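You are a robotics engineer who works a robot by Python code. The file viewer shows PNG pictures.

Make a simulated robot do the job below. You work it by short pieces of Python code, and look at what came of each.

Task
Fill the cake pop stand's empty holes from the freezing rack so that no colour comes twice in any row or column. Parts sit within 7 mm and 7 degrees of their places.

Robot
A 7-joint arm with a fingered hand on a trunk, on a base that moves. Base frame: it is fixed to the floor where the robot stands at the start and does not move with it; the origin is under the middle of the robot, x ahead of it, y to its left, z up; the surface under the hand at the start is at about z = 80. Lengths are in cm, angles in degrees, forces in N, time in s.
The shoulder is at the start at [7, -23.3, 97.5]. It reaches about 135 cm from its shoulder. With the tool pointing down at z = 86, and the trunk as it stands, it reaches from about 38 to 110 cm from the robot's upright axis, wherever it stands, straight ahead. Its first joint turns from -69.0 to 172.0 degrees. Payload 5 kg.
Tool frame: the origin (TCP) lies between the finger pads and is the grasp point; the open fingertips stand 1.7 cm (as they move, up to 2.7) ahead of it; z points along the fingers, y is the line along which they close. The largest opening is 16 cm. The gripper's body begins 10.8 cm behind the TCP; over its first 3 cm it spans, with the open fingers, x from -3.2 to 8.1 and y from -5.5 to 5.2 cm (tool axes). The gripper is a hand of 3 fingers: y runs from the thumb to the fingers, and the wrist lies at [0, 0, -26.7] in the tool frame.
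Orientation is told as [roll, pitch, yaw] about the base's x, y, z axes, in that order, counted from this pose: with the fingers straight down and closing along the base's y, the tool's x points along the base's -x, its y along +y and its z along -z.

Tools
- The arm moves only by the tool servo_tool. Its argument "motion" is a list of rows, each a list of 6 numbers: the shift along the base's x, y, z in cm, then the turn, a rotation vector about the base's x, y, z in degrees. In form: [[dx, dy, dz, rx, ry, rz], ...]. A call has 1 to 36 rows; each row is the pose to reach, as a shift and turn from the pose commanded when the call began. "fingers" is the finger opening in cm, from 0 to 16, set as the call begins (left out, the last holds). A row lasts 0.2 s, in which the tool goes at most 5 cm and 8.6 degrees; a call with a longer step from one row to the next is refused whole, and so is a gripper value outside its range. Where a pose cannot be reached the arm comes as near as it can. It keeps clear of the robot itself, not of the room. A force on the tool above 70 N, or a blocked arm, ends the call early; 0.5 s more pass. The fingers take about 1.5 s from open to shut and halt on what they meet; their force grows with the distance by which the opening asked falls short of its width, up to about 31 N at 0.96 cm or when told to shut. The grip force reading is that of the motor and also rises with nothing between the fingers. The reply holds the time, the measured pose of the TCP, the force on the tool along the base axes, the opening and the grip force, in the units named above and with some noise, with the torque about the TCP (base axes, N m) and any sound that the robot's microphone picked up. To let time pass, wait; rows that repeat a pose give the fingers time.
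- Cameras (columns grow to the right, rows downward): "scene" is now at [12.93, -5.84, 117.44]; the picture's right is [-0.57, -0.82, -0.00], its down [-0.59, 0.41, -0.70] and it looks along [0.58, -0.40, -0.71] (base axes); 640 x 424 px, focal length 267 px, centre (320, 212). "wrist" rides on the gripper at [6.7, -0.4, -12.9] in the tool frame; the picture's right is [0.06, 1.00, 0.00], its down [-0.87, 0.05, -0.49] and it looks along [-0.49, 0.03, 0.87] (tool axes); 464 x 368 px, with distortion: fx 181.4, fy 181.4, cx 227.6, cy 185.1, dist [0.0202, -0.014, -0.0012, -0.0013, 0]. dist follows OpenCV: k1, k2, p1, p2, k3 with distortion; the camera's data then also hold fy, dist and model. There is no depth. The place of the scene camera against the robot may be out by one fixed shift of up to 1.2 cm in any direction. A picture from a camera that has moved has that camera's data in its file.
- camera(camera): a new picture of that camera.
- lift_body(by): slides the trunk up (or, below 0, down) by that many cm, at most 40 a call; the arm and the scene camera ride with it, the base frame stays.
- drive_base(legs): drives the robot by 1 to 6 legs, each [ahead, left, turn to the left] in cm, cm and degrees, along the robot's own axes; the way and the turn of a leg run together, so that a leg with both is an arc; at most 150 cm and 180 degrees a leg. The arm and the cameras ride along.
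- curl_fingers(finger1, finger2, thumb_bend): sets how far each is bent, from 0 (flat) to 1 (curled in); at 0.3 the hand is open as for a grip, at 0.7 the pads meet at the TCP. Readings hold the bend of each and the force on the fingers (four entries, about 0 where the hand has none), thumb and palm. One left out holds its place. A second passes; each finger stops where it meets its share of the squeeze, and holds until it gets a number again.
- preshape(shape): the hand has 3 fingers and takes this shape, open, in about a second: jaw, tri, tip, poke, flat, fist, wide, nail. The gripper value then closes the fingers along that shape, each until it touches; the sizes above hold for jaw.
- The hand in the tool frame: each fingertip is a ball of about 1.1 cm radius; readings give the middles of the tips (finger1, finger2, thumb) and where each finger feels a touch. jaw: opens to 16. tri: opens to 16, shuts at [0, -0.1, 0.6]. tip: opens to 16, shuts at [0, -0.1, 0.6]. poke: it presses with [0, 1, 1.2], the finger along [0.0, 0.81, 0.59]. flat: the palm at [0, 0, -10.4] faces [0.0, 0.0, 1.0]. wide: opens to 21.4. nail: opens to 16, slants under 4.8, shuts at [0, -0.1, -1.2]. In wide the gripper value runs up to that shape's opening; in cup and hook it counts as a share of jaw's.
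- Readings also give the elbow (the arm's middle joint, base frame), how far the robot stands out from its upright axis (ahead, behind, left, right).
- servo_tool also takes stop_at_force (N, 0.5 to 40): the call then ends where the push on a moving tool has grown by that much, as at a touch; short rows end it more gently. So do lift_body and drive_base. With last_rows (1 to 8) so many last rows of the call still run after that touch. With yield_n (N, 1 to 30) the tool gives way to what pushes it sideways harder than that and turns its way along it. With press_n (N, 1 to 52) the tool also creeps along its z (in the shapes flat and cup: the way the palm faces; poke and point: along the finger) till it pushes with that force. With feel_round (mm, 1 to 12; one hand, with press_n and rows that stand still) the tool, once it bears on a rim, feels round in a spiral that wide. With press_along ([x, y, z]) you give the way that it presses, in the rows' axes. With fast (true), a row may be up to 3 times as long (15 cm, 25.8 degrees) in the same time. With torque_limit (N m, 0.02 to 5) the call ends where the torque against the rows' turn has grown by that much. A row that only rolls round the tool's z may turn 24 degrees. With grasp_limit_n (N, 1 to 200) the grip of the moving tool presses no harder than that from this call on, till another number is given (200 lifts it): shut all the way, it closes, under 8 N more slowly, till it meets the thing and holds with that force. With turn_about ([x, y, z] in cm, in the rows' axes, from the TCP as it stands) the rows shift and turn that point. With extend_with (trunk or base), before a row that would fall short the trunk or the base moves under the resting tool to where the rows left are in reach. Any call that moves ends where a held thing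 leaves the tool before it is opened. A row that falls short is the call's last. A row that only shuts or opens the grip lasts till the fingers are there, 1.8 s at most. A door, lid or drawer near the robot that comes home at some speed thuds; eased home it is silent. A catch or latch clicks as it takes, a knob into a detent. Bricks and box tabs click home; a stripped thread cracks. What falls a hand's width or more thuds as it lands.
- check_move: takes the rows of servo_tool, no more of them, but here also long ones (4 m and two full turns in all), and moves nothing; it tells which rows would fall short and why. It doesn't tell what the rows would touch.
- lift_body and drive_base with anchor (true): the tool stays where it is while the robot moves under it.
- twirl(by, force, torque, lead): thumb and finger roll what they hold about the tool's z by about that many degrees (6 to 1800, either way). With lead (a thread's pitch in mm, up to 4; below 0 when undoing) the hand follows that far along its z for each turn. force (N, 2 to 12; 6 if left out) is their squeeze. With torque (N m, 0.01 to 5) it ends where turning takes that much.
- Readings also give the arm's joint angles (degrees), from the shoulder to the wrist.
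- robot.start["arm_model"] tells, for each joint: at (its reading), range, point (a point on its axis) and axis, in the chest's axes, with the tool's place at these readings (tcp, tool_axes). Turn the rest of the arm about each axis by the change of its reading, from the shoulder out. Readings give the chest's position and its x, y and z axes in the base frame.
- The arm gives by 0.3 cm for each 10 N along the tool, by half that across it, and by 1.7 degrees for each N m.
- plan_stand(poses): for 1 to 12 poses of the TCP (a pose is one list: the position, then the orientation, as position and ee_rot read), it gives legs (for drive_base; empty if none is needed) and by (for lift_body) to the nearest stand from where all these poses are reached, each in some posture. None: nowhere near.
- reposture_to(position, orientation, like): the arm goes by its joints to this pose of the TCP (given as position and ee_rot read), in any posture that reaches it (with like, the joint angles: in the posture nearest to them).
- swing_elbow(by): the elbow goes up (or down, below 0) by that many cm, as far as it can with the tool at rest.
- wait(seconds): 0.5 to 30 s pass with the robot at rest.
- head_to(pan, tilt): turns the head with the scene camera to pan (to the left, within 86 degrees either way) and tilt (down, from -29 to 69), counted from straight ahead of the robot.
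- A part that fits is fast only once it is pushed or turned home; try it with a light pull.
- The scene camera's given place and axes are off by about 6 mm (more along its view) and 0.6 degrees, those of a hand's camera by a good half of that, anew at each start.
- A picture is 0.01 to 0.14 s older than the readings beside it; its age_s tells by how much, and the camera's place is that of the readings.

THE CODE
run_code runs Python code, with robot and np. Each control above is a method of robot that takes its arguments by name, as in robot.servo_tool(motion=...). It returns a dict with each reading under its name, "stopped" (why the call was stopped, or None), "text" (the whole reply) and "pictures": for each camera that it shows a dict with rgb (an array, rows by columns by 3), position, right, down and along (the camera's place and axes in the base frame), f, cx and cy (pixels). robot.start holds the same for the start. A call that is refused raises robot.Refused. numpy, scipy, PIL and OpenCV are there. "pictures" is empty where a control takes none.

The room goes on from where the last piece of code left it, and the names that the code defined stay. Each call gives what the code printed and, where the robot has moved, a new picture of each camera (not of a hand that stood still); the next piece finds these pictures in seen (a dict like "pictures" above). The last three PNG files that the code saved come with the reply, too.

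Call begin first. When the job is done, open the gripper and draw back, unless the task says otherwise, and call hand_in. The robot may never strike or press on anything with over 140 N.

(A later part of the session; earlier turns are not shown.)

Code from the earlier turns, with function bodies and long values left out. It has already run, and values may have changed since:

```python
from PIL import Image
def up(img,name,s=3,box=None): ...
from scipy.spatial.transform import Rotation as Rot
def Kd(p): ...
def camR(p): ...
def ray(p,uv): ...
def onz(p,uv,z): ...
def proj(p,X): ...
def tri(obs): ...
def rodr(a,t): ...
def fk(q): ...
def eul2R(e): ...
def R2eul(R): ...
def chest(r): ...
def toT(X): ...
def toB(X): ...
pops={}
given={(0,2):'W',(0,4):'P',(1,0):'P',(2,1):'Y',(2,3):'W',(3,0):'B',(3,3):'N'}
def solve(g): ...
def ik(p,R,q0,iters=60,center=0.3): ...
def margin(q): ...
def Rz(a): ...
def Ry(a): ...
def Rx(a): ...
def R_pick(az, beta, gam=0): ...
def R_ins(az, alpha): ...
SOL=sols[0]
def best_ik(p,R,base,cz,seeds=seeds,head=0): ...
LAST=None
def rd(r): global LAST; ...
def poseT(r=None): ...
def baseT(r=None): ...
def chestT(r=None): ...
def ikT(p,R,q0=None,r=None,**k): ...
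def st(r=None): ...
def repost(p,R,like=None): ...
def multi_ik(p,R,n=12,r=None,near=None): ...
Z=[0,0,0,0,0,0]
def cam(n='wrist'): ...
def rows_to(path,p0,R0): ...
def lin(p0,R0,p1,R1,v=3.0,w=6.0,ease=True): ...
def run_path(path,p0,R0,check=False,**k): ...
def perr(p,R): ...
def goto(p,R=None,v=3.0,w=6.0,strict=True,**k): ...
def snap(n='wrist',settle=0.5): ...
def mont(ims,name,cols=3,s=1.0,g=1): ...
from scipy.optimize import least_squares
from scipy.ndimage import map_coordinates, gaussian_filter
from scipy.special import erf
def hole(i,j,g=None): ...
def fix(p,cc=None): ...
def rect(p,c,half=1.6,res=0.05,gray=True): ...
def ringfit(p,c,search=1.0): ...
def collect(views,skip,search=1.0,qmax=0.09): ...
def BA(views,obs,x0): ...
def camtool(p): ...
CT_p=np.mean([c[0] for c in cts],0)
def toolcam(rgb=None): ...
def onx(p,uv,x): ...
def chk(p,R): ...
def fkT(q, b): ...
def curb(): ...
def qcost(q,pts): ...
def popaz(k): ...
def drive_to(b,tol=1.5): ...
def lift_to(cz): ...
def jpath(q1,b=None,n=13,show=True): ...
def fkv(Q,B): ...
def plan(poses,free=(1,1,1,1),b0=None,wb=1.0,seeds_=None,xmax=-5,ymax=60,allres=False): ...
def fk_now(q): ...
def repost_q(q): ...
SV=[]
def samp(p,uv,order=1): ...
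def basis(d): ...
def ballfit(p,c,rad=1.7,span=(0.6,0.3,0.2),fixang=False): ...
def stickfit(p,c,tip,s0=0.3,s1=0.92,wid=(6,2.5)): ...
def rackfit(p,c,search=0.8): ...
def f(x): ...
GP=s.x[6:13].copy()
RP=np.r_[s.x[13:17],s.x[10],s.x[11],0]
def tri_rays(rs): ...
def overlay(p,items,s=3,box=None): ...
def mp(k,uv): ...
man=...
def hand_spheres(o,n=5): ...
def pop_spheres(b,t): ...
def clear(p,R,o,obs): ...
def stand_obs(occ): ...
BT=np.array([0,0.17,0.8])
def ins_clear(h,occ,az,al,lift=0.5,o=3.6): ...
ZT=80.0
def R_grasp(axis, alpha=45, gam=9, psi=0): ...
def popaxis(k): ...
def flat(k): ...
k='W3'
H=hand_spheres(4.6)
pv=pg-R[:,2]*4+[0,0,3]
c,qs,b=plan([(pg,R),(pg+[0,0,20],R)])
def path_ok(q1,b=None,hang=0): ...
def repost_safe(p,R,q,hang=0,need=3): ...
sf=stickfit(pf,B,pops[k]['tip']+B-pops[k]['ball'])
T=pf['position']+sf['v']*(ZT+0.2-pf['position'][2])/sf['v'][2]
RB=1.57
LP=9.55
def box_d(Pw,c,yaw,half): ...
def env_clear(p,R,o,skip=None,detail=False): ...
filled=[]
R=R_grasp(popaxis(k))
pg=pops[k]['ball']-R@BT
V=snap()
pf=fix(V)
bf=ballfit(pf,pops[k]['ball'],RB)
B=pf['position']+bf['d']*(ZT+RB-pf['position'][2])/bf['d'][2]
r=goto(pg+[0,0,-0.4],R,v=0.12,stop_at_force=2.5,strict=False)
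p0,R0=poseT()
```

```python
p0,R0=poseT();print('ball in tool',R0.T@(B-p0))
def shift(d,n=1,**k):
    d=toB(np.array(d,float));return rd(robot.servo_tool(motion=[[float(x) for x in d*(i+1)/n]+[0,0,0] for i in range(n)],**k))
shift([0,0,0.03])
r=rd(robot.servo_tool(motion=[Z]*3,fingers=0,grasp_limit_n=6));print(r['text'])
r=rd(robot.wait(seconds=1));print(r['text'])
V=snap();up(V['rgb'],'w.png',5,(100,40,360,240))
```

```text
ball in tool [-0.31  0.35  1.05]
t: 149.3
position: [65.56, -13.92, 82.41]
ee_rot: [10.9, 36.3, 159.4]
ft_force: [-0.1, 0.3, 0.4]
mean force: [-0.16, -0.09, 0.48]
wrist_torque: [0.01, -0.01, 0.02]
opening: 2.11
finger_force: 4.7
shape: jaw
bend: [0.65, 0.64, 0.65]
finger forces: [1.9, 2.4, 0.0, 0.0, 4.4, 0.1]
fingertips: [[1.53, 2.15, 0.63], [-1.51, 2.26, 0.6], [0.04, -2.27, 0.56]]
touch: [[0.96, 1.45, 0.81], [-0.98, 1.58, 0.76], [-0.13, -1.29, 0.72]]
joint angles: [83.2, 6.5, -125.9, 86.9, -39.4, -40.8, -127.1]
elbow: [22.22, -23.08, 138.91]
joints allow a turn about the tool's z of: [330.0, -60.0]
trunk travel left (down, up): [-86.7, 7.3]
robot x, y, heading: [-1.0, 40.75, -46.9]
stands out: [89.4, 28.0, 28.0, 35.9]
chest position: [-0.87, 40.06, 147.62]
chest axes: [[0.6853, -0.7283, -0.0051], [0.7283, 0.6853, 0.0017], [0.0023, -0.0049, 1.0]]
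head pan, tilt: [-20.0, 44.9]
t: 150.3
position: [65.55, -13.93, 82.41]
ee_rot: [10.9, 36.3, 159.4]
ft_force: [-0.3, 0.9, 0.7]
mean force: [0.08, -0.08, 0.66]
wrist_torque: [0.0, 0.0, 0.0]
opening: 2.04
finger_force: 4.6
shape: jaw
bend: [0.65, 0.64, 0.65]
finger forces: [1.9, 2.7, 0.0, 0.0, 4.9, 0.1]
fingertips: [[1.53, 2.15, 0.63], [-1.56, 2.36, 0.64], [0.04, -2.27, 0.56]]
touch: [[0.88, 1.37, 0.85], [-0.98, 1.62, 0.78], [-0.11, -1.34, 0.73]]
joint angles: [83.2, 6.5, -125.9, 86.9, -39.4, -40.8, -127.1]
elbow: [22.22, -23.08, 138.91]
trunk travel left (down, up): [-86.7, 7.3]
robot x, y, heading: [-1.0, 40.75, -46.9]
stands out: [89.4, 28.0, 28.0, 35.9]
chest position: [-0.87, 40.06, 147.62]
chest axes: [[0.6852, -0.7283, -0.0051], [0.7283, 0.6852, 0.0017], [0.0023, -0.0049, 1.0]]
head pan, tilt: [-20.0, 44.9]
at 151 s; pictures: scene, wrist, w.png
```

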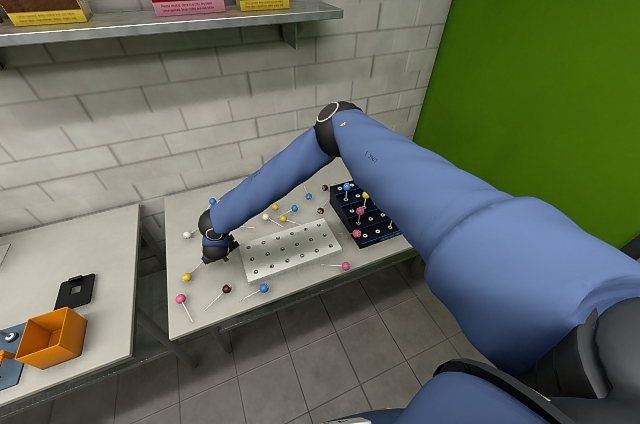

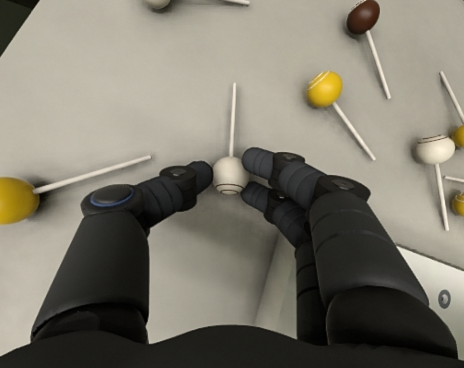

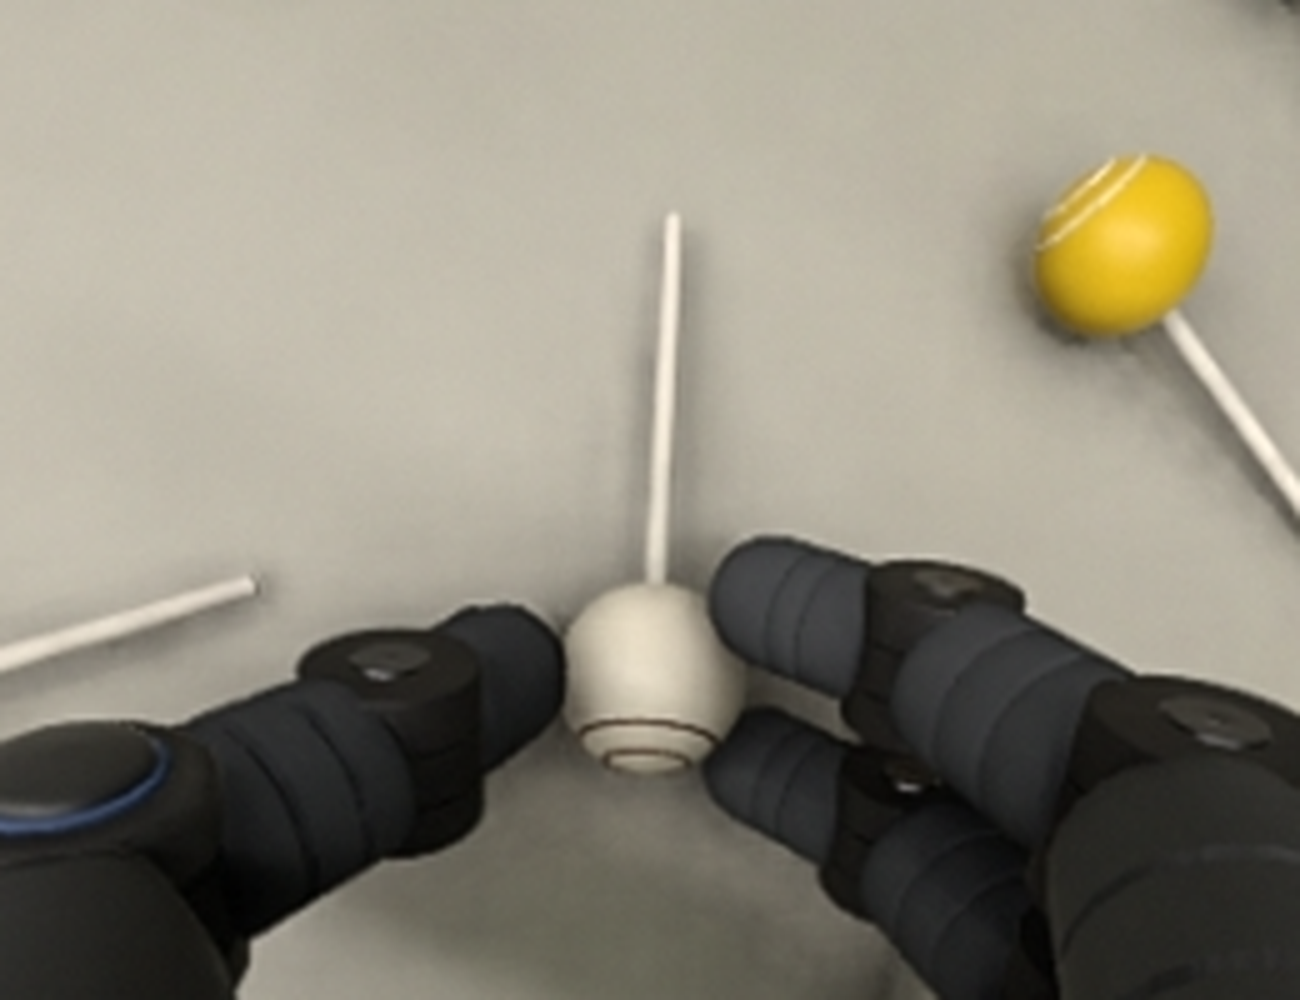

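```python
p0,R0=poseT();B_in0=R0.T@(pops[k]['ball']-p0)
def inhand(V,b0=np.array([-0.05,0.25,1.0]),ax0=None,show=None):
    tc=toolcam(V['rgb']);o=tc['position']
    if ax0 is None: ax0=np.array([0.707,0,0.707])
    bf=ballfit(tc,b0,RB,span=(0.3,0.2))
    # centre: on the measured ray, nearest to the nominal place
    Bc=o+bf['d']*((b0-o)@bf['d']) if bf and bf['n']>=18 else b0
    sf=stickfit(tc,Bc,Bc+ax0*LP,wid=(14,4,2))
    v=sf['v'];m=(Bc-o)@v;h2=LP**2-(np.linalg.norm(Bc-o)**2-m*m);T=o+v*(m+np.sqrt(max(h2,0)))
    ax=(T-Bc)/np.linalg.norm(T-Bc)
    out=dict(B=Bc,T=T,ax=ax,uv=sf['uv'],alpha=np.degrees(np.arccos(ax[2])),Rest=np.sin(bf['ang'])*np.linalg.norm(Bc-o) if bf else 0,nb=bf['n'] if bf else 0,inl=sf['inl'],g=sf['g'])
    out['im']=overlay(V,([(bf['E'],(255,0,0),1)] if bf else [])+[(sf['pts'],(0,0,255),1),(sf['uv'],(255,0,0),4)],4,(140,40,320,220))
    return out
def pih(h): print('B',h['B'],'T',h['T'],'uv',h['uv'],'al %.1f R %.2f nb %d inl %d g %.1f'%(h['alpha'],h['Rest'],h['nb'],h['inl'],h['g']))
h0=inhand(V);pih(h0);print('tip height',(p0+R0@h0['T'])[2],'ball',(p0+R0@h0['B'])[2])
shift([0,0,2],4);st()
goto(poseT()[0]+[0,0,16]);st();print(LAST['finger forces'],LAST.get('touch'))
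V=snap(settle=2);h1=inhand(V);pih(h1)
V=snap(settle=5);h2=inhand(V);pih(h2)
Image.fromarray(np.hstack([h0['im'],h2['im']])).save('w.png')
```

```text
B [-0.19  0.49  0.92] T [6.58 0.52 7.66] uv [234.36  82.51] al 45.1 R 1.59 nb 43 inl 30 g 5.2
tip height 80.31927136880917 ball 81.64383251572548
t 152.1 p [56.45 35.88 84.5 ] z [ 0.61  0.06 -0.79] x [0.74 0.33 0.59] q [  84.    7. -125.   88.  -41.  -41. -126.] F [-0.28  0.28 -0.1 ] op 2.04 4.7 stop None
t 154.0 p [ 56.38  36.04 100.44] z [ 0.61  0.06 -0.79] x [0.74 0.33 0.59] q [  95.   10. -118.   98.  -55.  -36. -118.] F [0.21 0.21 0.8 ] op 2.04 5.2 stop None
[2.0, 2.9, 0.0, 0.0, 5.0, 0.1] [[0.84, 1.38, 0.79], [-1.03, 1.65, 0.77], [-0.06, -1.31, 0.76]]
B [-0.26  0.53  0.88] T [7.62 0.39 6.28] uv [234.39  68.63] al 55.6 R 1.53 nb 33 inl 30 g 9.2
B [-0.11  0.6   0.95] T [7.64 0.4  6.54] uv [234.35  68.66] al 54.2 R 1.45 nb 30 inl 30 g 8.4
at 161 s; pictures: scene, wrist, w.png
```

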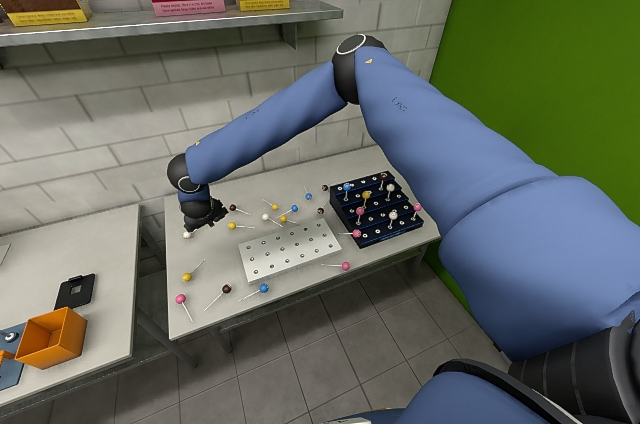

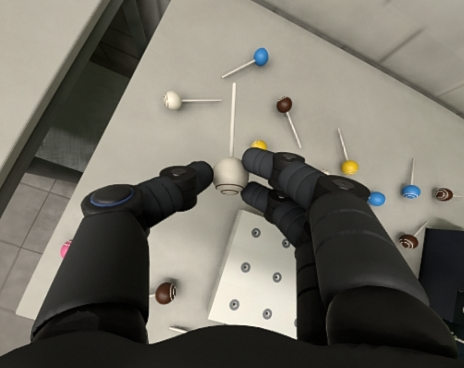

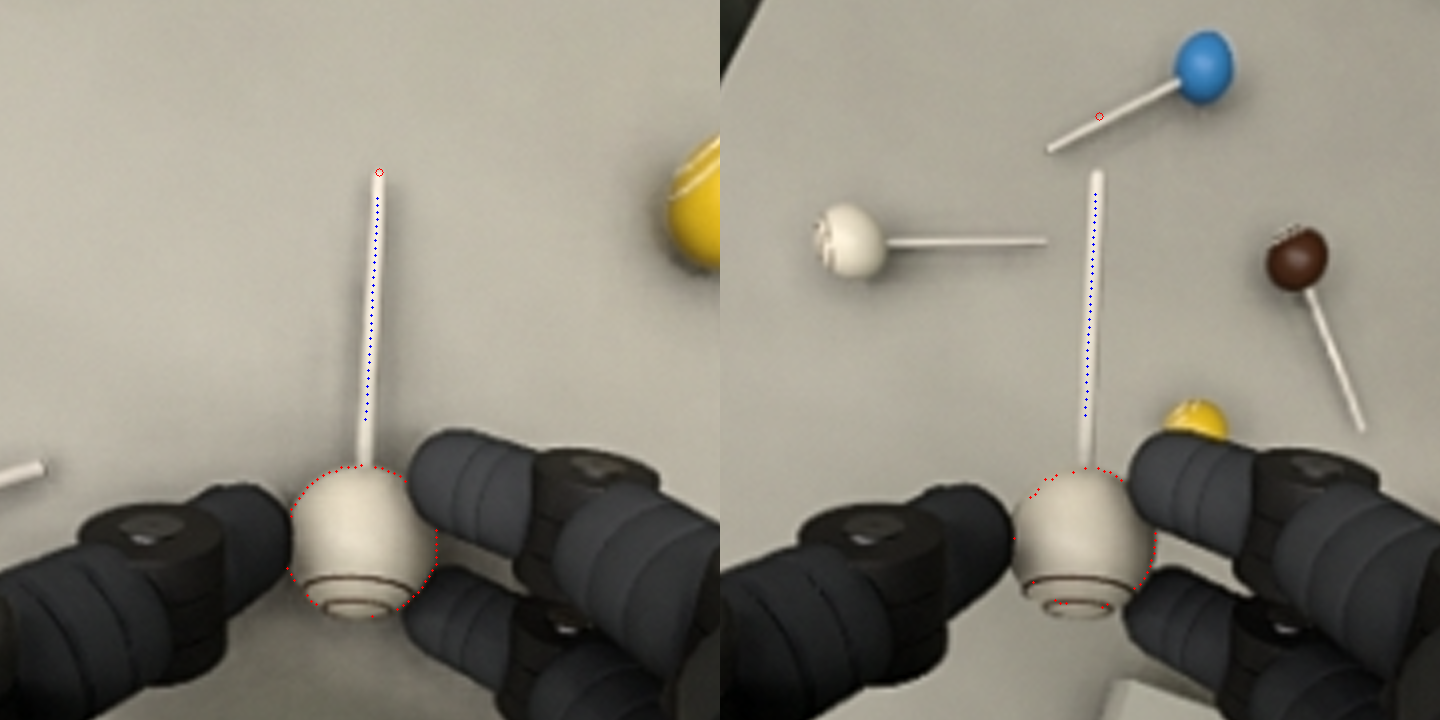

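```python
def tipfit(p,a,b,dB,sig=5,rng_px=14):
    o=p['position'];n=np.cross(a,b);n/=np.linalg.norm(n);e=np.cross(n,b)
    s=np.arange(-rng_px,rng_px+.01,0.25)/p['f'];hw=0.2/dB
    prof=lambda q:samp(p,proj(p,o+(b+s[:,None]*e+q*n)*20)).mean(-1)
    sd=hw+2.0/p['f'];mid=(prof(0)*2+prof(hw*0.4)+prof(-hw*0.4))/4;ridge=mid-0.5*(prof(sd)+prof(-sd))
    g=-gaussian_filter(ridge,3,order=1,mode='nearest');g[:3]=0;g[-3:]=0
    k=int(np.clip((g*np.exp(-0.5*(s*p['f']/sig)**2)).argmax(),2,len(s)-3))
    while 2<k<len(s)-3 and max(g[k-1],g[k+1])>g[k]: k+=1 if g[k+1]>g[k-1] else -1
    dk=0.5*(g[k-1]-g[k+1])/(g[k-1]-2*g[k]+g[k+1]-1e-9);v=b+(s[k]+dk*0.25/p['f'])*e
    return v/np.linalg.norm(v),g[k]
_stickfit=stickfit
def stickfit(p,c,tip,sig=6,**k):
    sf=_stickfit(p,c,tip,**k)
    if sf is None: return None
    o=p['position'];n=sf['n'];a=c-o;a=a-(a@n)*n;a/=np.linalg.norm(a);b=tip-o;dB=np.linalg.norm(b);b=b-(b@n)*n;b/=np.linalg.norm(b)
    sf['v'],sf['g']=tipfit(p,a,b,dB,sig);sf['uv']=proj(p,o+sf['v']*20);return sf
def retip(V,h,sig=4,wid=(5,2)):
    tc=toolcam(V['rgb']);o=tc['position'];Bc=h['B']
    sf=stickfit(tc,Bc,h['T'],wid=wid,sig=sig)
    v=sf['v'];m=(Bc-o)@v;h2=LP**2-(np.linalg.norm(Bc-o)**2-m*m);T=o+v*(m+np.sqrt(max(h2,0)));ax=(T-Bc)/np.linalg.norm(T-Bc)
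    out=dict(h);out.update(T=T,ax=ax,uv=sf['uv'],alpha=np.degrees(np.arccos(ax[2])),inl=sf['inl'],g=sf['g'])
    out['im']=overlay(V,[(sf['pts'],(0,0,255),1),(sf['uv'],(255,0,0),4)],4,(140,40,320,220));return out
h=retip(V,h0);pih(h)
def R_up(ax,az):
    # orientation with stick straight down and tool z leaning toward az
    zt=np.array([0,0,1.]);e=zt-(zt@ax)*ax;e/=np.linalg.norm(e)
    A=np.c_[ax,e,np.cross(ax,e)];dn=np.array([0,0,-1.]);f=Rz(az)@[1,0,0]
    return np.c_[dn,f,np.cross(dn,f)]@A.T
ISEEDS=[np.array(s,float) for s in [(40,55,-50,100,-40,-10,-20),(70,50,-80,90,-40,0,-30),(15,55,-20,100,-35,-20,-20)]]
tgt=(4,0);az=10
R=R_up(h['ax'],az);ph=hole(*tgt)-R@h['T']
high=ph+[0,0,0];high[2]=114
c,qs,b=plan([(ph-[0,0,2],R),(high,R)],seeds_=ISEEDS,wb=1.5);print(c,np.round(qs),b,ph)
goto(poseT()[0]*[1,1,0]+[0,0,112]);st()
print(path_ok(qs[1],b,h['T']));jpath(qs[1],b);
```

```text
B [-0.19  0.49  0.92] T [6.59 0.46 7.65] uv [233.73  82.27] al 45.2 R 1.59 nb 43 inl 30 g 6.6
0.10536689280682203 [[ 45.  58. -53.  87. -37. -21.  -9.]
 [ 55.  61. -49.  93. -52. -22.  -0.]] [-30.47  31.41  -1.78 147.89] [ 64.58 -19.58 100.18]
t 163.2 p [ 56.4   36.11 112.03] z [ 0.61  0.06 -0.79] x [0.74 0.33 0.59] q [ 103.   12. -113.  103.  -62.  -30. -113.] F [-0.99 -0.28 -0.8 ] op 2.04 5.3 stop None
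3.169327686006284
tcp [ 55.   -19.58 112.61] [ 66.29  39.55 114.  ] elbow [  0.45 -40.84 132.76] [ 30.28  -1.93 159.11] wrist [ 38.64 -22.86 132.16] [ 49.89  37.88 134.76]
at 163 s; pictures: scene, wrist
```

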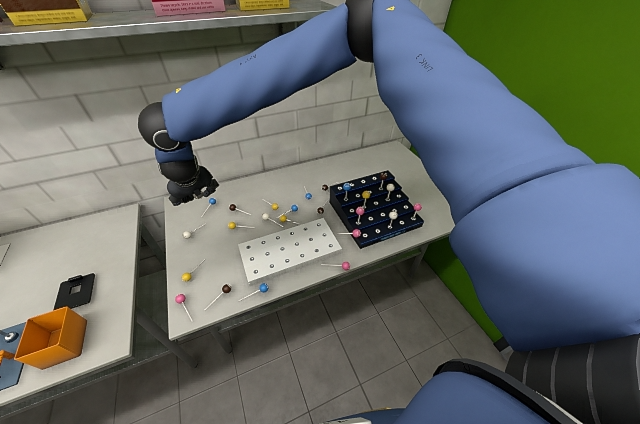

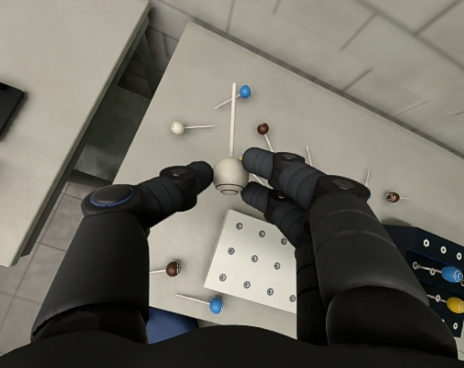

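```python
mid=np.array([58,2,113.])
q,e=ikT(mid,R,q0=qs[1],center=0.05);print(q,e,path_ok(q,hang=h['T']))
repost_safe(mid,R,q,hang=h['T']);st()
goto(high,R);st()
print(env_clear(ph-[0,0,2.3],R,3.2,k))
goto(ph+[0,0,3],R);st()
V=snap();h=retip(V,h);pih(h)
pf=fix(V)
ob=collect([V],list(given)+filled,0.6);print([(o[1],o[2],np.round(o[3]['X']-hole(o[1],o[2]),2)) for o in ob])
Image.fromarray(overlay(V,[(h['uv'],(255,0,0),4)]+[(o[3]['uv'],(0,255,0),3) for o in ob],3.3,(0,0,464,230))).save('w.png')
```

```text
[ 61.63  51.83 -61.64 112.89 -60.2  -41.51  25.83] 0.00012703368440082776 15.84274901721912
t 169.6 p [ 58.08   1.94 113.  ] z [ 0.7   0.12 -0.71] x [-0.7  -0.12 -0.71] q [ 61.  51. -61. 113. -62. -42.  26.] F [ 0.49 -0.36 -0.7 ] op 2.08 6.0 stop None
t 172.4 p [ 64.53 -19.44 113.87] z [ 0.7   0.13 -0.7 ] x [-0.69 -0.12 -0.71] q [ 59.  61. -55.  98. -52. -24.   5.] F [ 0.43  0.14 -0.3 ] op 2.12 6.2 stop None
(np.float64(1.395449384567032), 'upr')
t 174.6 p [ 64.37 -19.78 103.37] z [ 0.7   0.11 -0.7 ] x [-0.69 -0.12 -0.71] q [ 52.  60. -59.  94. -41. -25.  -1.] F [ 0.49 -0.78 -0.2 ] op 2.22 6.1 stop None
B [-0.19  0.49  0.92] T [6.46 0.54 7.78] uv [234.39  83.95] al 44.1 R 1.59 nb 43 inl 21 g 5.6
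[(4, 1, array([-0.14, -0.02,  0.  ])), (4, 2, array([-0.13, -0.01,  0.  ])), (4, 3, array([-0.12, -0.01,  0.  ]))]
at 175 s; pictures: scene, wrist, w.png
```

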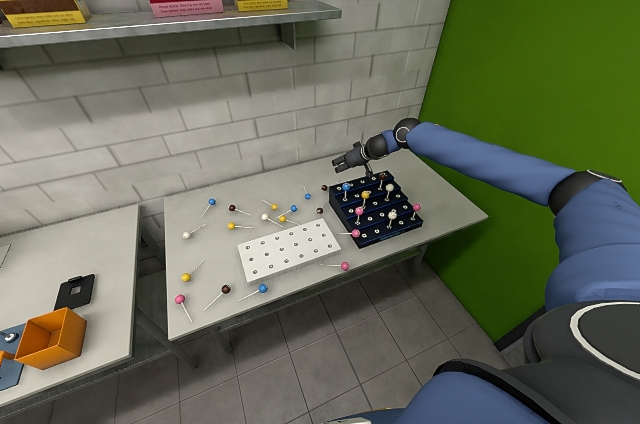

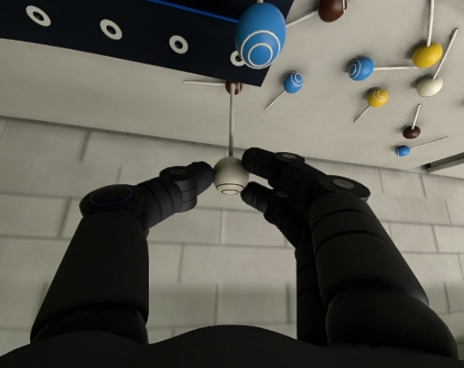

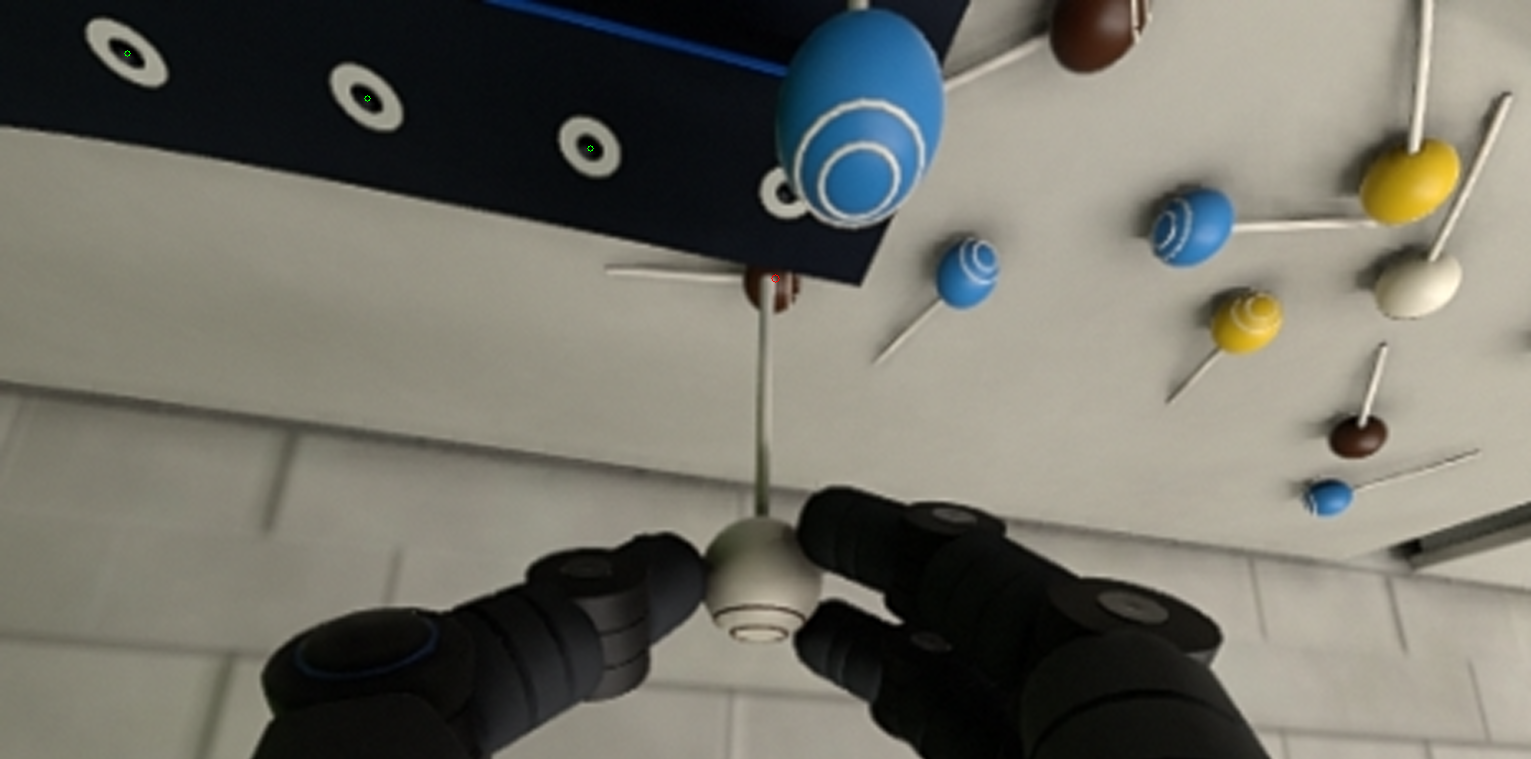

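```python
BT=np.array([-0.1,0.35,0.95])
def sight(hh,occ,az,al=45):
    R=R_ins(az,al);p=hole(*hh)+[0,0,LP+0.5]-R@BT;cpos=p+R@CT_p;ob=stand_obs(occ);out=9
    for tgt_ in (hole(*hh),hole(*hh)+[0,0,1.2]):
        v=tgt_-cpos;L=np.linalg.norm(v);v/=L;t=np.clip((ob[:,:3]-cpos)@v,0,L)
        out=min(out,(np.linalg.norm(cpos+t[:,None]*v-ob[:,:3],axis=1)-ob[:,3]).min())
    return out
AZS=np.arange(-60,91,5)
occ=list(given)
for i in range(4,-1,-1):
    for j in range(5):
        if (i,j) in given: continue
        cs=np.array([ins_clear((i,j),occ,a,45,o=3.3) for a in AZS]);ss=np.array([sight((i,j),occ,a) for a in AZS])
        kk=(np.minimum(cs,1.4)+np.minimum(ss,1.2)-np.abs(AZS-25)*0.002).argmax()
        print((i,j),SOL[(i,j)],AZS[kk],'%.1f %.1f'%(cs[kk],ss[kk]));occ.append((i,j))
```

```text
(4, 0) W -30 2.2 1.3
(4, 1) B 40 1.5 5.5
(4, 2) N 60 2.1 1.5
(4, 3) P 90 1.4 5.3
(4, 4) Y 40 1.5 5.8
(3, 1) P 25 1.0 1.1
(3, 2) Y 60 1.0 1.4
(3, 4) W 40 1.5 5.8
(2, 0) N -35 1.6 1.7
(2, 2) P 60 1.0 1.4
(2, 4) B 40 1.5 5.8
(1, 1) W 30 1.3 1.2
(1, 2) B 25 1.0 1.1
(1, 3) Y 30 1.3 1.2
(1, 4) N 25 1.0 1.1
(0, 0) Y 25 3.2 5.8
(0, 1) N 60 1.0 1.4
(0, 3) B 60 1.0 1.4
at 175 s; pictures: none, as the robot has not moved
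```

```python
h=retip(snap(),h0) if False else dict(h0)
goto(poseT()[0]+[0,0,6])
az=-30;R=R_up(h['ax'],az);ph=hole(*tgt)-R@h['T']
c,qs,b=plan([(ph-[0,0,2],R),(ph+[0,0,9],R)],seeds_=[np.array(LAST['joint angles'])],wb=2);print(c,np.round(qs),b,curb())
print(chk(ph+[0,0,9],R)[:100]);goto(ph+[0,0,9],R);st()
print(chk(ph-[0,0,2.5],R)[:100])
goto(ph+[0,0,1.0],R);st()
V=snap()
ob=collect([V],list(given)+filled,0.6);print([(o[1],o[2],np.round(o[3]['X']-hole(o[1],o[2]),2)) for o in ob])
Image.fromarray(overlay(V,[(o[3]['uv'],(0,255,0),3) for o in ob],3.3,(0,0,464,230))).save('w.png')
up(V['rgb'],'z.png',16,(205,55,265,115))
```

```text
0.19753570792418926 [[ 38.  41. -37.  83. -35. -63.   3.]
 [ 39.  37. -24.  87. -54. -70.   8.]] [-33.38  33.47  -2.59 150.65] [-29.32  28.31  -2.3  147.54]
every row is in reach
fingertips at the last pose, as now bent (base frame): [[34.3, -57.5, 107.7], 
t 179.0 p [ 64.46 -19.   109.34] z [ 0.62 -0.35 -0.7 ] x [-0.61  0.35 -0.71] q [ 60.  48. -56.  96. -74. -60.  52.] F [-0.14  0.14  1.1 ] op 2.18 6.5 stop None
every row is in reach
fingertips at the last pose, as now bent (base frame): [[34.2, -57.4, 96.1], [
t 180.3 p [ 64.19 -18.93 101.22] z [ 0.61 -0.36 -0.71] x [-0.62  0.35 -0.7 ] q [ 56.  48. -60.  93. -62. -61.  45.] F [ 0.64  0.35 -0.7 ] op 2.07 4.4 stop None
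[(3, 1, array([-0.02,  0.1 ,  0.  ])), (3, 2, array([-0.02,  0.07,  0.  ])), (3, 4, array([-0.04, -0.  ,  0.  ])), (4, 2, array([-0.01,  0.07,  0.  ])), (4, 3, array([-0.01,  0.04,  0.  ])), (4, 4, array([-0.02,  0.  ,  0.  ]))]
at 181 s; pictures: scene, wrist, w.png, z.png
```

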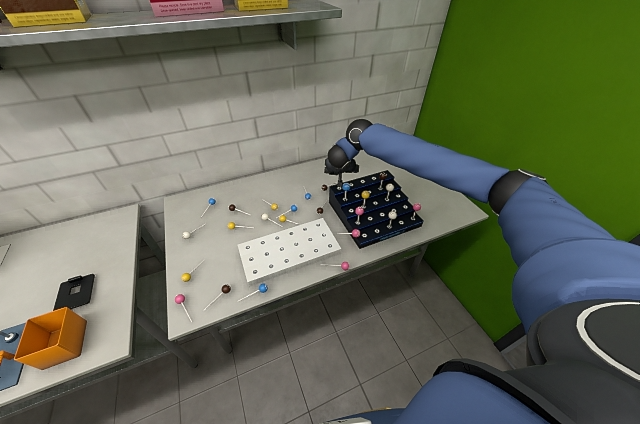

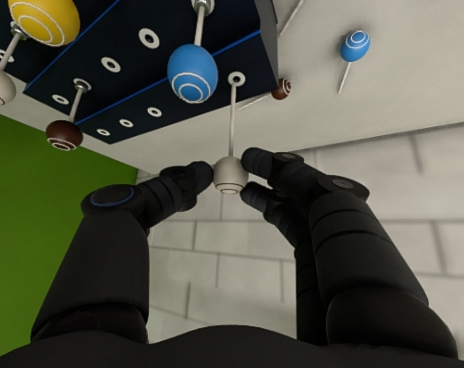

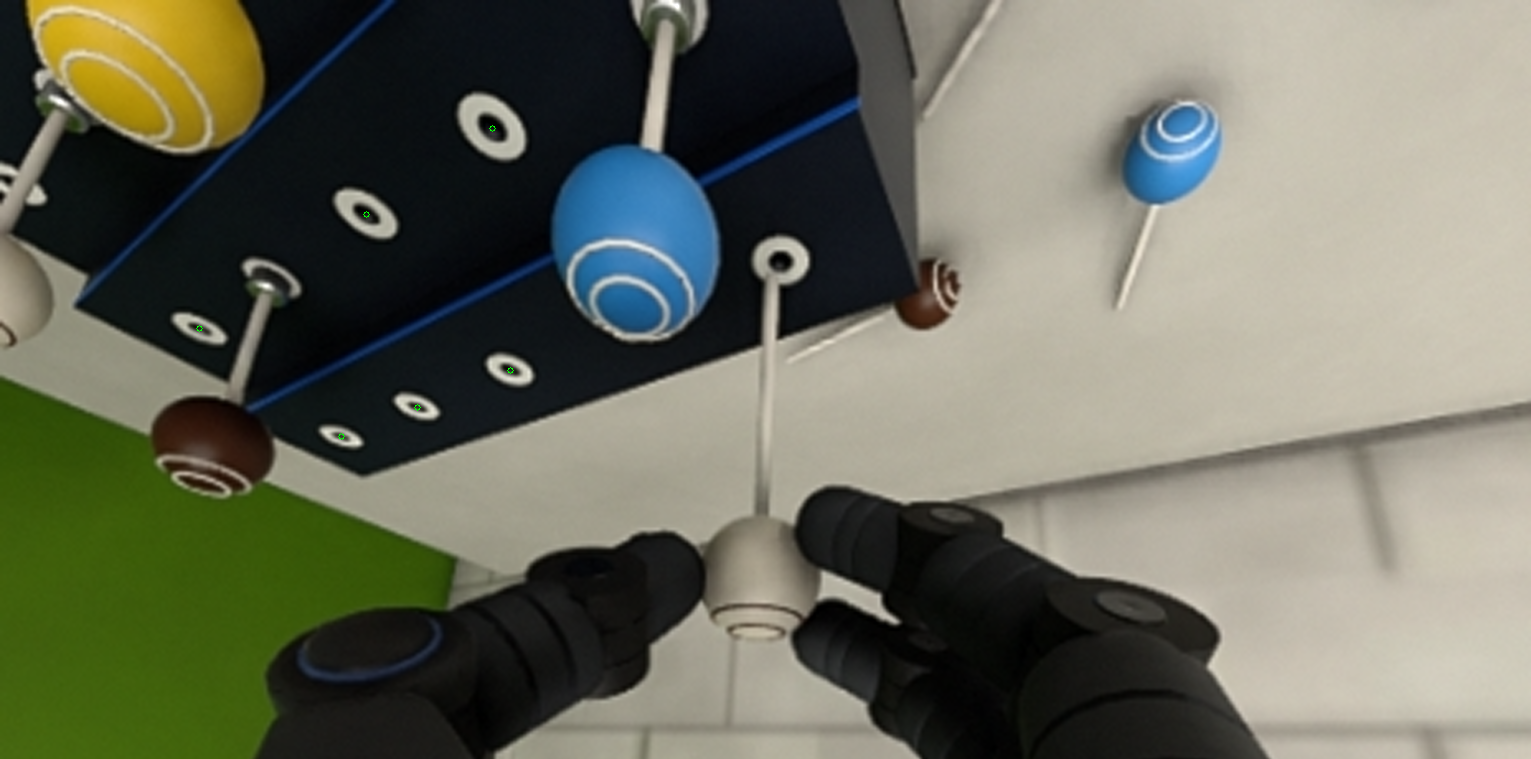

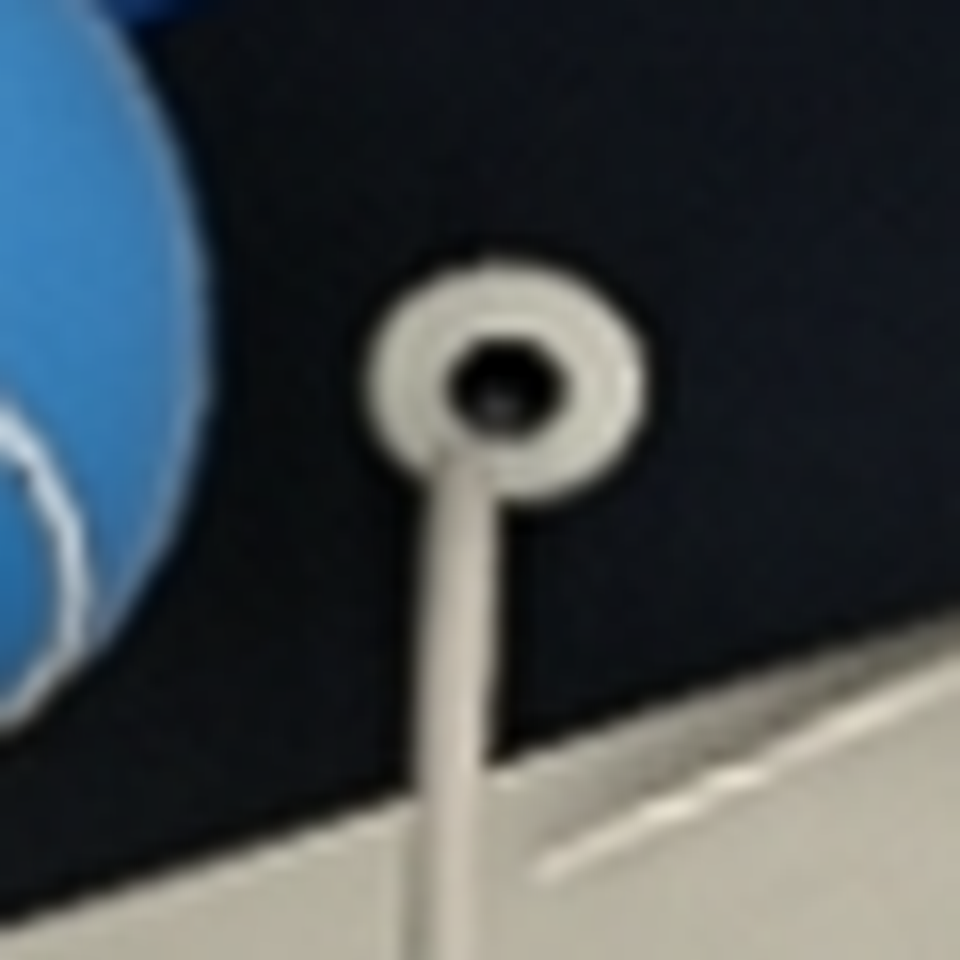

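```python
def darktip(V,h,search=6):
    # silhouette of the last part of the stick over the dark stand
    tc=toolcam(V['rgb']);uT=proj(tc,h['T']);uB=proj(tc,h['T']-h['ax']*1.5);e=(uT-uB)/np.linalg.norm(uT-uB);n=np.array([-e[1],e[0]])
    img=V['rgb'].astype(float)[...,0]
    for it in range(2):
        s=np.arange(-14,search+.01,0.25);t=np.arange(-8,8.01,0.25)
        G=uT+s[:,None,None]*e+t[None,:,None]*n;I=map_coordinates(img,[G[...,1],G[...,0]],order=1)
        cs=[]
        for i in np.where((s>-11)&(s<-2.5))[0]:
            row=I[i];k=int((gaussian_filter(row,5)*np.exp(-0.5*(t/8)**2)).argmax());pk=row[max(0,k-6):k+7].max()
            l=k;r_=k
            th=25+0.4*(pk-25)
            while l>0 and row[l]>th: l-=1
            while r_<len(t)-1 and row[r_]>th: r_+=1
            if l==0 or r_==len(t)-1 or pk<70 or l==r_: continue
            tl=t[l]+0.25*(th-row[l])/(row[l+1]-row[l]+1e-9);tr=t[r_]-0.25*(th-row[r_])/(row[r_-1]-row[r_]+1e-9)
            if 2.5<tr-tl<5.6: cs.append(((tl+tr)/2,tr-tl))
        if len(cs)<4: return None
        c=np.median([x[0] for x in cs]);wd=np.median([x[1] for x in cs])
        pr=I[:,np.abs(t-c)<0.6].mean(1);i=np.where(s>-6)[0][0]
        if pr[i]<70: i=np.where(s>-10)[0][0]
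        while i<len(s)-1 and pr[i]>25+0.45*(pr[max(0,i-12):i+1].max()-25): i+=1
        if i==len(s)-1: return None
        th=25+0.45*(pr[max(0,i-12):i+1].max()-25);se=s[i]-0.25*(th-pr[i])/(pr[i-1]-pr[i]+1e-9)
        uT=uT+c*n+se*e
    o=tc['position'];v=ray(tc,uT);Bc=h['B'];m=(Bc-o)@v;h2=LP**2-(np.linalg.norm(Bc-o)**2-m*m);T=o+v*(m+np.sqrt(max(h2,0)));ax=(T-Bc)/np.linalg.norm(T-Bc)
    out=dict(h);out.update(T=T,ax=ax,uv=uT,alpha=np.degrees(np.arccos(ax[2])),wd=wd);return out
def ring_masked(V,h,c):
    pf=fix(V);tc=toolcam();uT=proj(tc,h['T']);uB=proj(tc,h['T']-h['ax']*2);e=(uT-uB)/np.linalg.norm(uT-uB);n=np.array([-e[1],e[0]])
    c2=c.copy()
    for it,bl in enumerate((0.3,0.14,0.1)):
        gx,gy,im=rect(pf,c2,1.4,0.05);uv=proj(pf,np.c_[gx.ravel()+c2[0],gy.ravel()+c2[1],np.full(gx.size,c2[2])]).reshape(gx.shape+(2,))
        ok=(np.hypot(gx,gy)<(1.4 if it==0 else 1.2))&~(((uv-uT)@e<2)&(np.abs((uv-uT)@n)<3.6))&~np.isnan(im)
        def f(x):
            r=np.hypot(gx[ok]-x[0],gy[ok]-x[1]);return x[2]+x[3]*0.5*(erf((0.875-r)/bl)-erf((0.37-r)/bl))-im[ok]
        s=least_squares(f,[0,0,15,160],loss='soft_l1',f_scale=20);c2=c2+[s.x[0],s.x[1],0]
    return c2,np.sqrt(np.mean(s.fun**2))/abs(s.x[3])
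def tipworld(V,h):
    pf=fix(V);tc=toolcam();Rw=camR(pf)@camR(tc).T
    return pf['position']+Rw@(h['T']-tc['position']),Rw@h['ax']
def offs(V,h,hh):
    c,q=ring_masked(V,h,hole(*hh));T,ax=tipworld(V,h);return c-T,q,ax,c
shift([0,0,0.9],2);V=snap();hd=darktip(V,h);pih(hd);print(hd['wd']);h=hd
for it in range(3):
    d,q,ax,c=offs(V,h,tgt);print(d,q,ax,c-hole(*tgt),poseT()[0])
    if np.hypot(*d[:2])<0.04: break
    shift([d[0],d[1],0],2);V=snap()
d,q,ax,c=offs(V,h,tgt);print(d,q,ax,poseT()[0])
Image.fromarray(overlay(V,[(h['uv'],(255,0,0),4),(proj(fix(V),c),(0,255,0),4)],14,(205,50,265,110))).save('w.png')
```

```text
B [-0.19  0.49  0.92] T [6.6  0.42 7.64] uv [233.28  82.12] al 45.3 R 1.59 nb 43 inl 30 g 5.2
4.321999170816608
[ 0.41  0.12 -1.73] 0.050001032465432464 [-0.02 -0.01 -1.  ] [-0.08  0.1   0.  ] [ 64.12 -18.93 101.96]
[ 0.04 -0.05 -1.72] 0.053042400384608966 [-0.02 -0.01 -1.  ] [0.08 0.11 0.  ] [ 64.61 -18.62 101.98]
[-0.    0.04 -1.7 ] 0.05247544532253128 [-0.02 -0.01 -1.  ] [0.03 0.04 0.  ] [ 64.66 -18.85 101.84]
[-0.05 -0.   -1.8 ] 0.04516978242570978 [-0.02 -0.01 -1.  ] [ 64.68 -18.65 102.05]
at 185 s; pictures: scene, wrist, w.png
```

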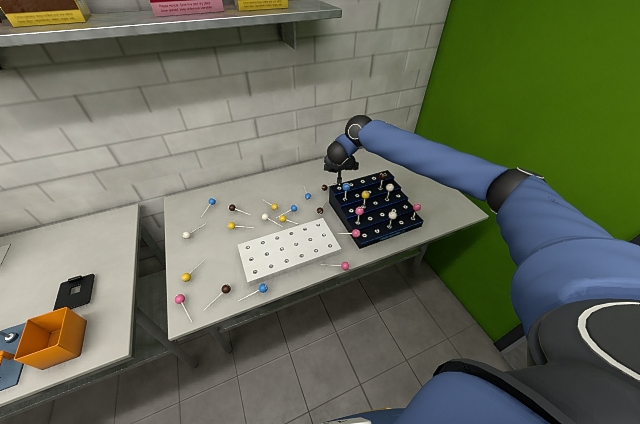

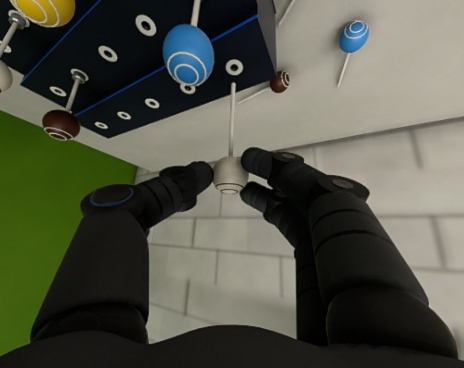

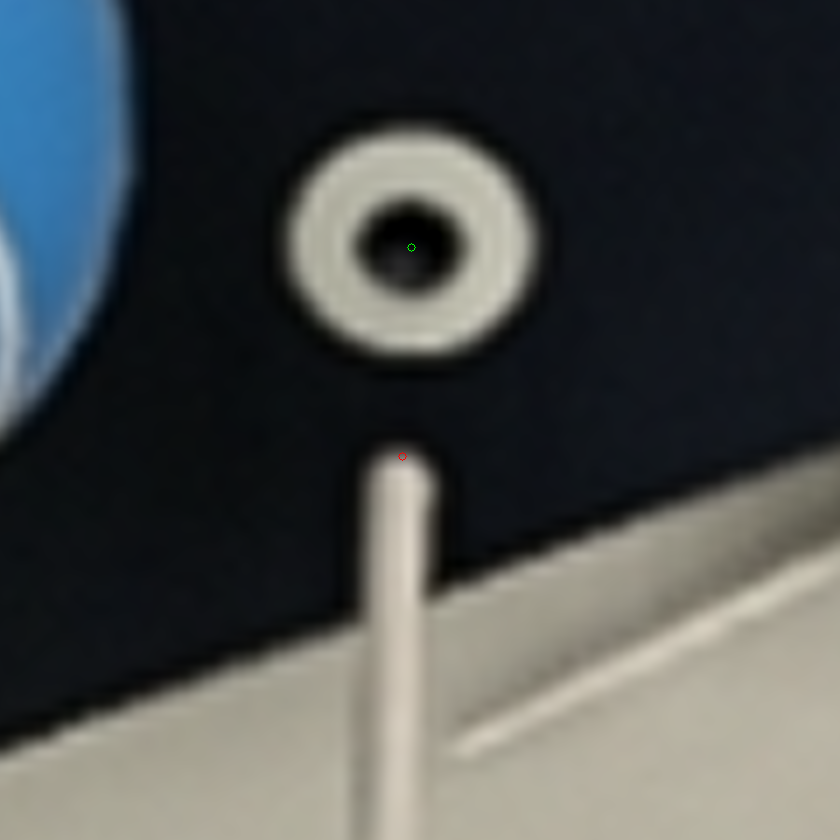

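```python
def offs2(V,h,hh):
    pf=fix(V);c,q=ring_masked(V,h,hole(*hh))
    ob=collect([V],list(given)+filled+[hh],0.4,0.07)
    Xs=np.array([hole(*hh)]+[hole(o[1],o[2]) for o in ob]);U=np.array([proj(pf,c)]+[o[3]['uv'] for o in ob]);w=np.r_[2,np.ones(len(ob))]
    def mk(x):
        p=dict(pf);p['position']=pf['position']+x[:3];Rn=Rot.from_rotvec(np.radians(x[3:])).as_matrix()@camR(pf);p['right'],p['down'],p['along']=Rn.T;return p
    s=least_squares(lambda x:np.r_[((proj(mk(x),Xs)-U)*w[:,None]).ravel()/0.15,x[:3]/0.12,x[3:]/0.2],np.zeros(6),loss='soft_l1')
    p=mk(s.x);tc=toolcam();Rw=camR(p)@camR(tc).T;T=p['position']+Rw@(h['T']-tc['position'])
    c=onz(p,U[0],hole(*hh)[2])
    return dict(d=c-T,q=q,ax=Rw@h['ax'],n=len(ob),x=s.x,uv=U[0])
def po(o): print('d',o['d'],'q %.2f'%o['q'],'ax',o['ax'],'n',o['n'],'x',o['x'])
o=offs2(V,h,tgt);po(o)
shift([o['d'][0],o['d'][1],o['d'][2]+0.5],3);V=snap();o=offs2(V,h,tgt);po(o)
if np.hypot(*o['d'][:2])>0.04:
    shift([o['d'][0],o['d'][1],0],2);V=snap();o=offs2(V,h,tgt);po(o)
Image.fromarray(overlay(V,[(h['uv'],(255,0,0),4),(o['uv'],(0,255,0),4)],14,(205,50,265,110))).save('w.png')
```

```text
d [-0.04 -0.   -1.8 ] q 0.05 ax [-0.02 -0.01 -1.  ] n 4 x [-0.01 -0.12 -0.01  0.1  -0.1   0.08]
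d [ 0.02  0.01 -0.46] q 0.05 ax [-0.02 -0.01 -1.  ] n 3 x [-0.11 -0.07  0.01  0.05 -0.01  0.06]
at 187 s; pictures: scene, wrist, w.png
```

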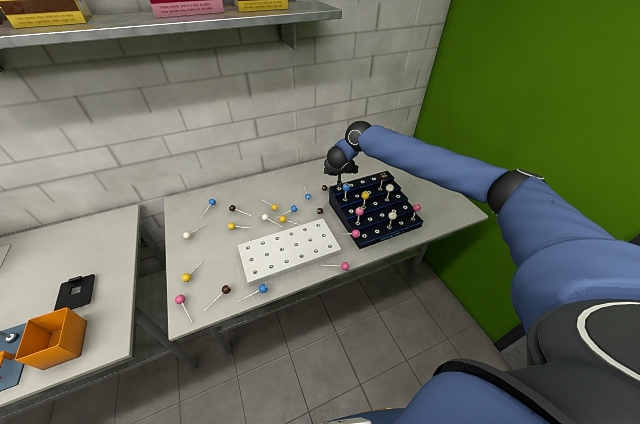

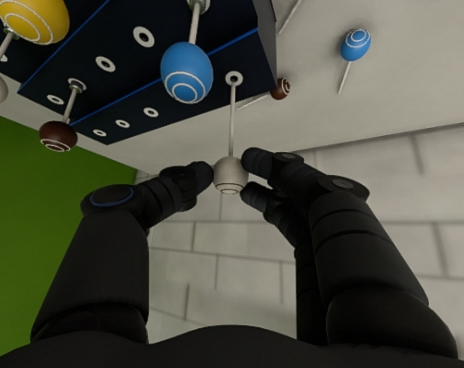

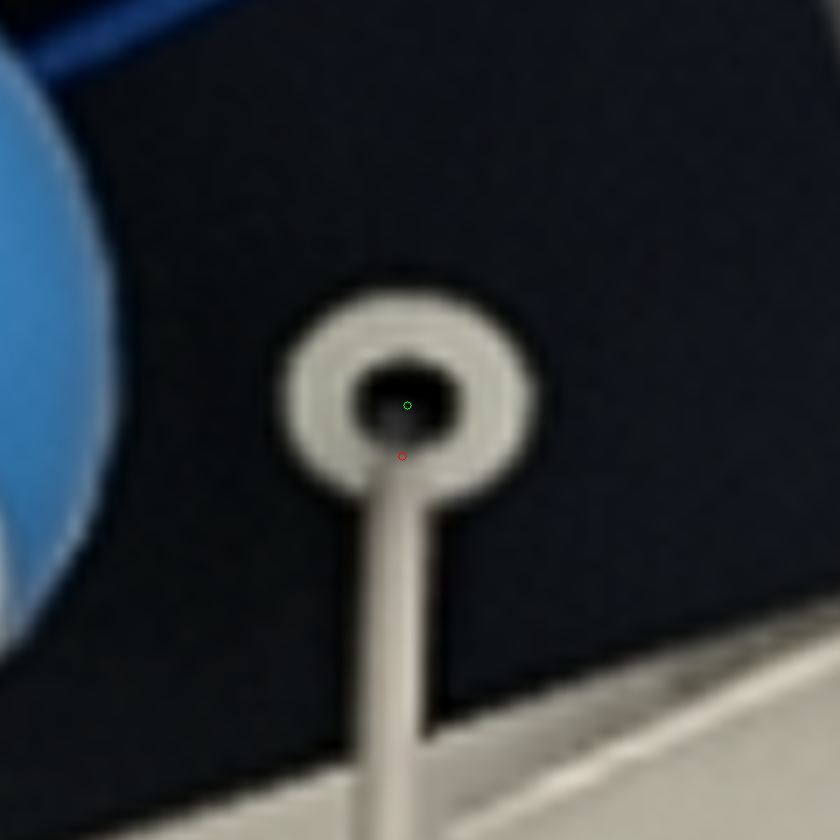

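```python
z0=poseT()[0][2]
r=shift([0,0,-1.3],10,stop_at_force=2);st();print(z0-poseT()[0][2])
V=snap();print(LAST['mean force'],LAST['finger forces']);i1=overlay(V,[(h['uv'],(255,0,0),4)],6,(180,50,290,200))
if not r['stopped']:
    r=shift([0,0,-2.0],14,stop_at_force=2);st();print(z0-poseT()[0][2])
V=snap();print(LAST['mean force'],LAST['finger forces']);i2=overlay(V,[(h['uv'],(255,0,0),4)],6,(180,50,290,200))
Image.fromarray(np.hstack([i1,i2])).save('w.png')
p0,R0=poseT();print('ball over hole',p0+R0@h['B']-hole(*tgt))
```

```text
t 189.2 p [ 64.82 -18.7   99.34] z [ 0.6  -0.36 -0.71] x [-0.62  0.35 -0.7 ] q [ 55.  48. -62.  92. -58. -61.  42.] F [-0.28  0.57  0.5 ] op 2.17 4.7 stop None
1.289999999999992
[0.23, -0.06, 0.02] [2.0, 2.5, 0.0, 0.0, 3.5, 0.0]
t 193.0 p [ 64.82 -18.77  97.72] z [ 0.61 -0.36 -0.71] x [-0.62  0.35 -0.7 ] q [ 55.  48. -63.  91. -54. -60.  40.] F [-1.49 -0.34  1.4 ] op 2.24 4.8 stop stopped in row 14: the force on the tool changed by as much as was asked; the commanded pose now lies on the row's line, as far along as the tool got
2.9099999999999966
[-0.47, 0.09, 0.32] [2.1, 3.2, 0.2, 0.0, 4.1, 0.0]
ball over hole [0.4  0.25 7.02]
at 194 s; pictures: scene, wrist, w.png
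```

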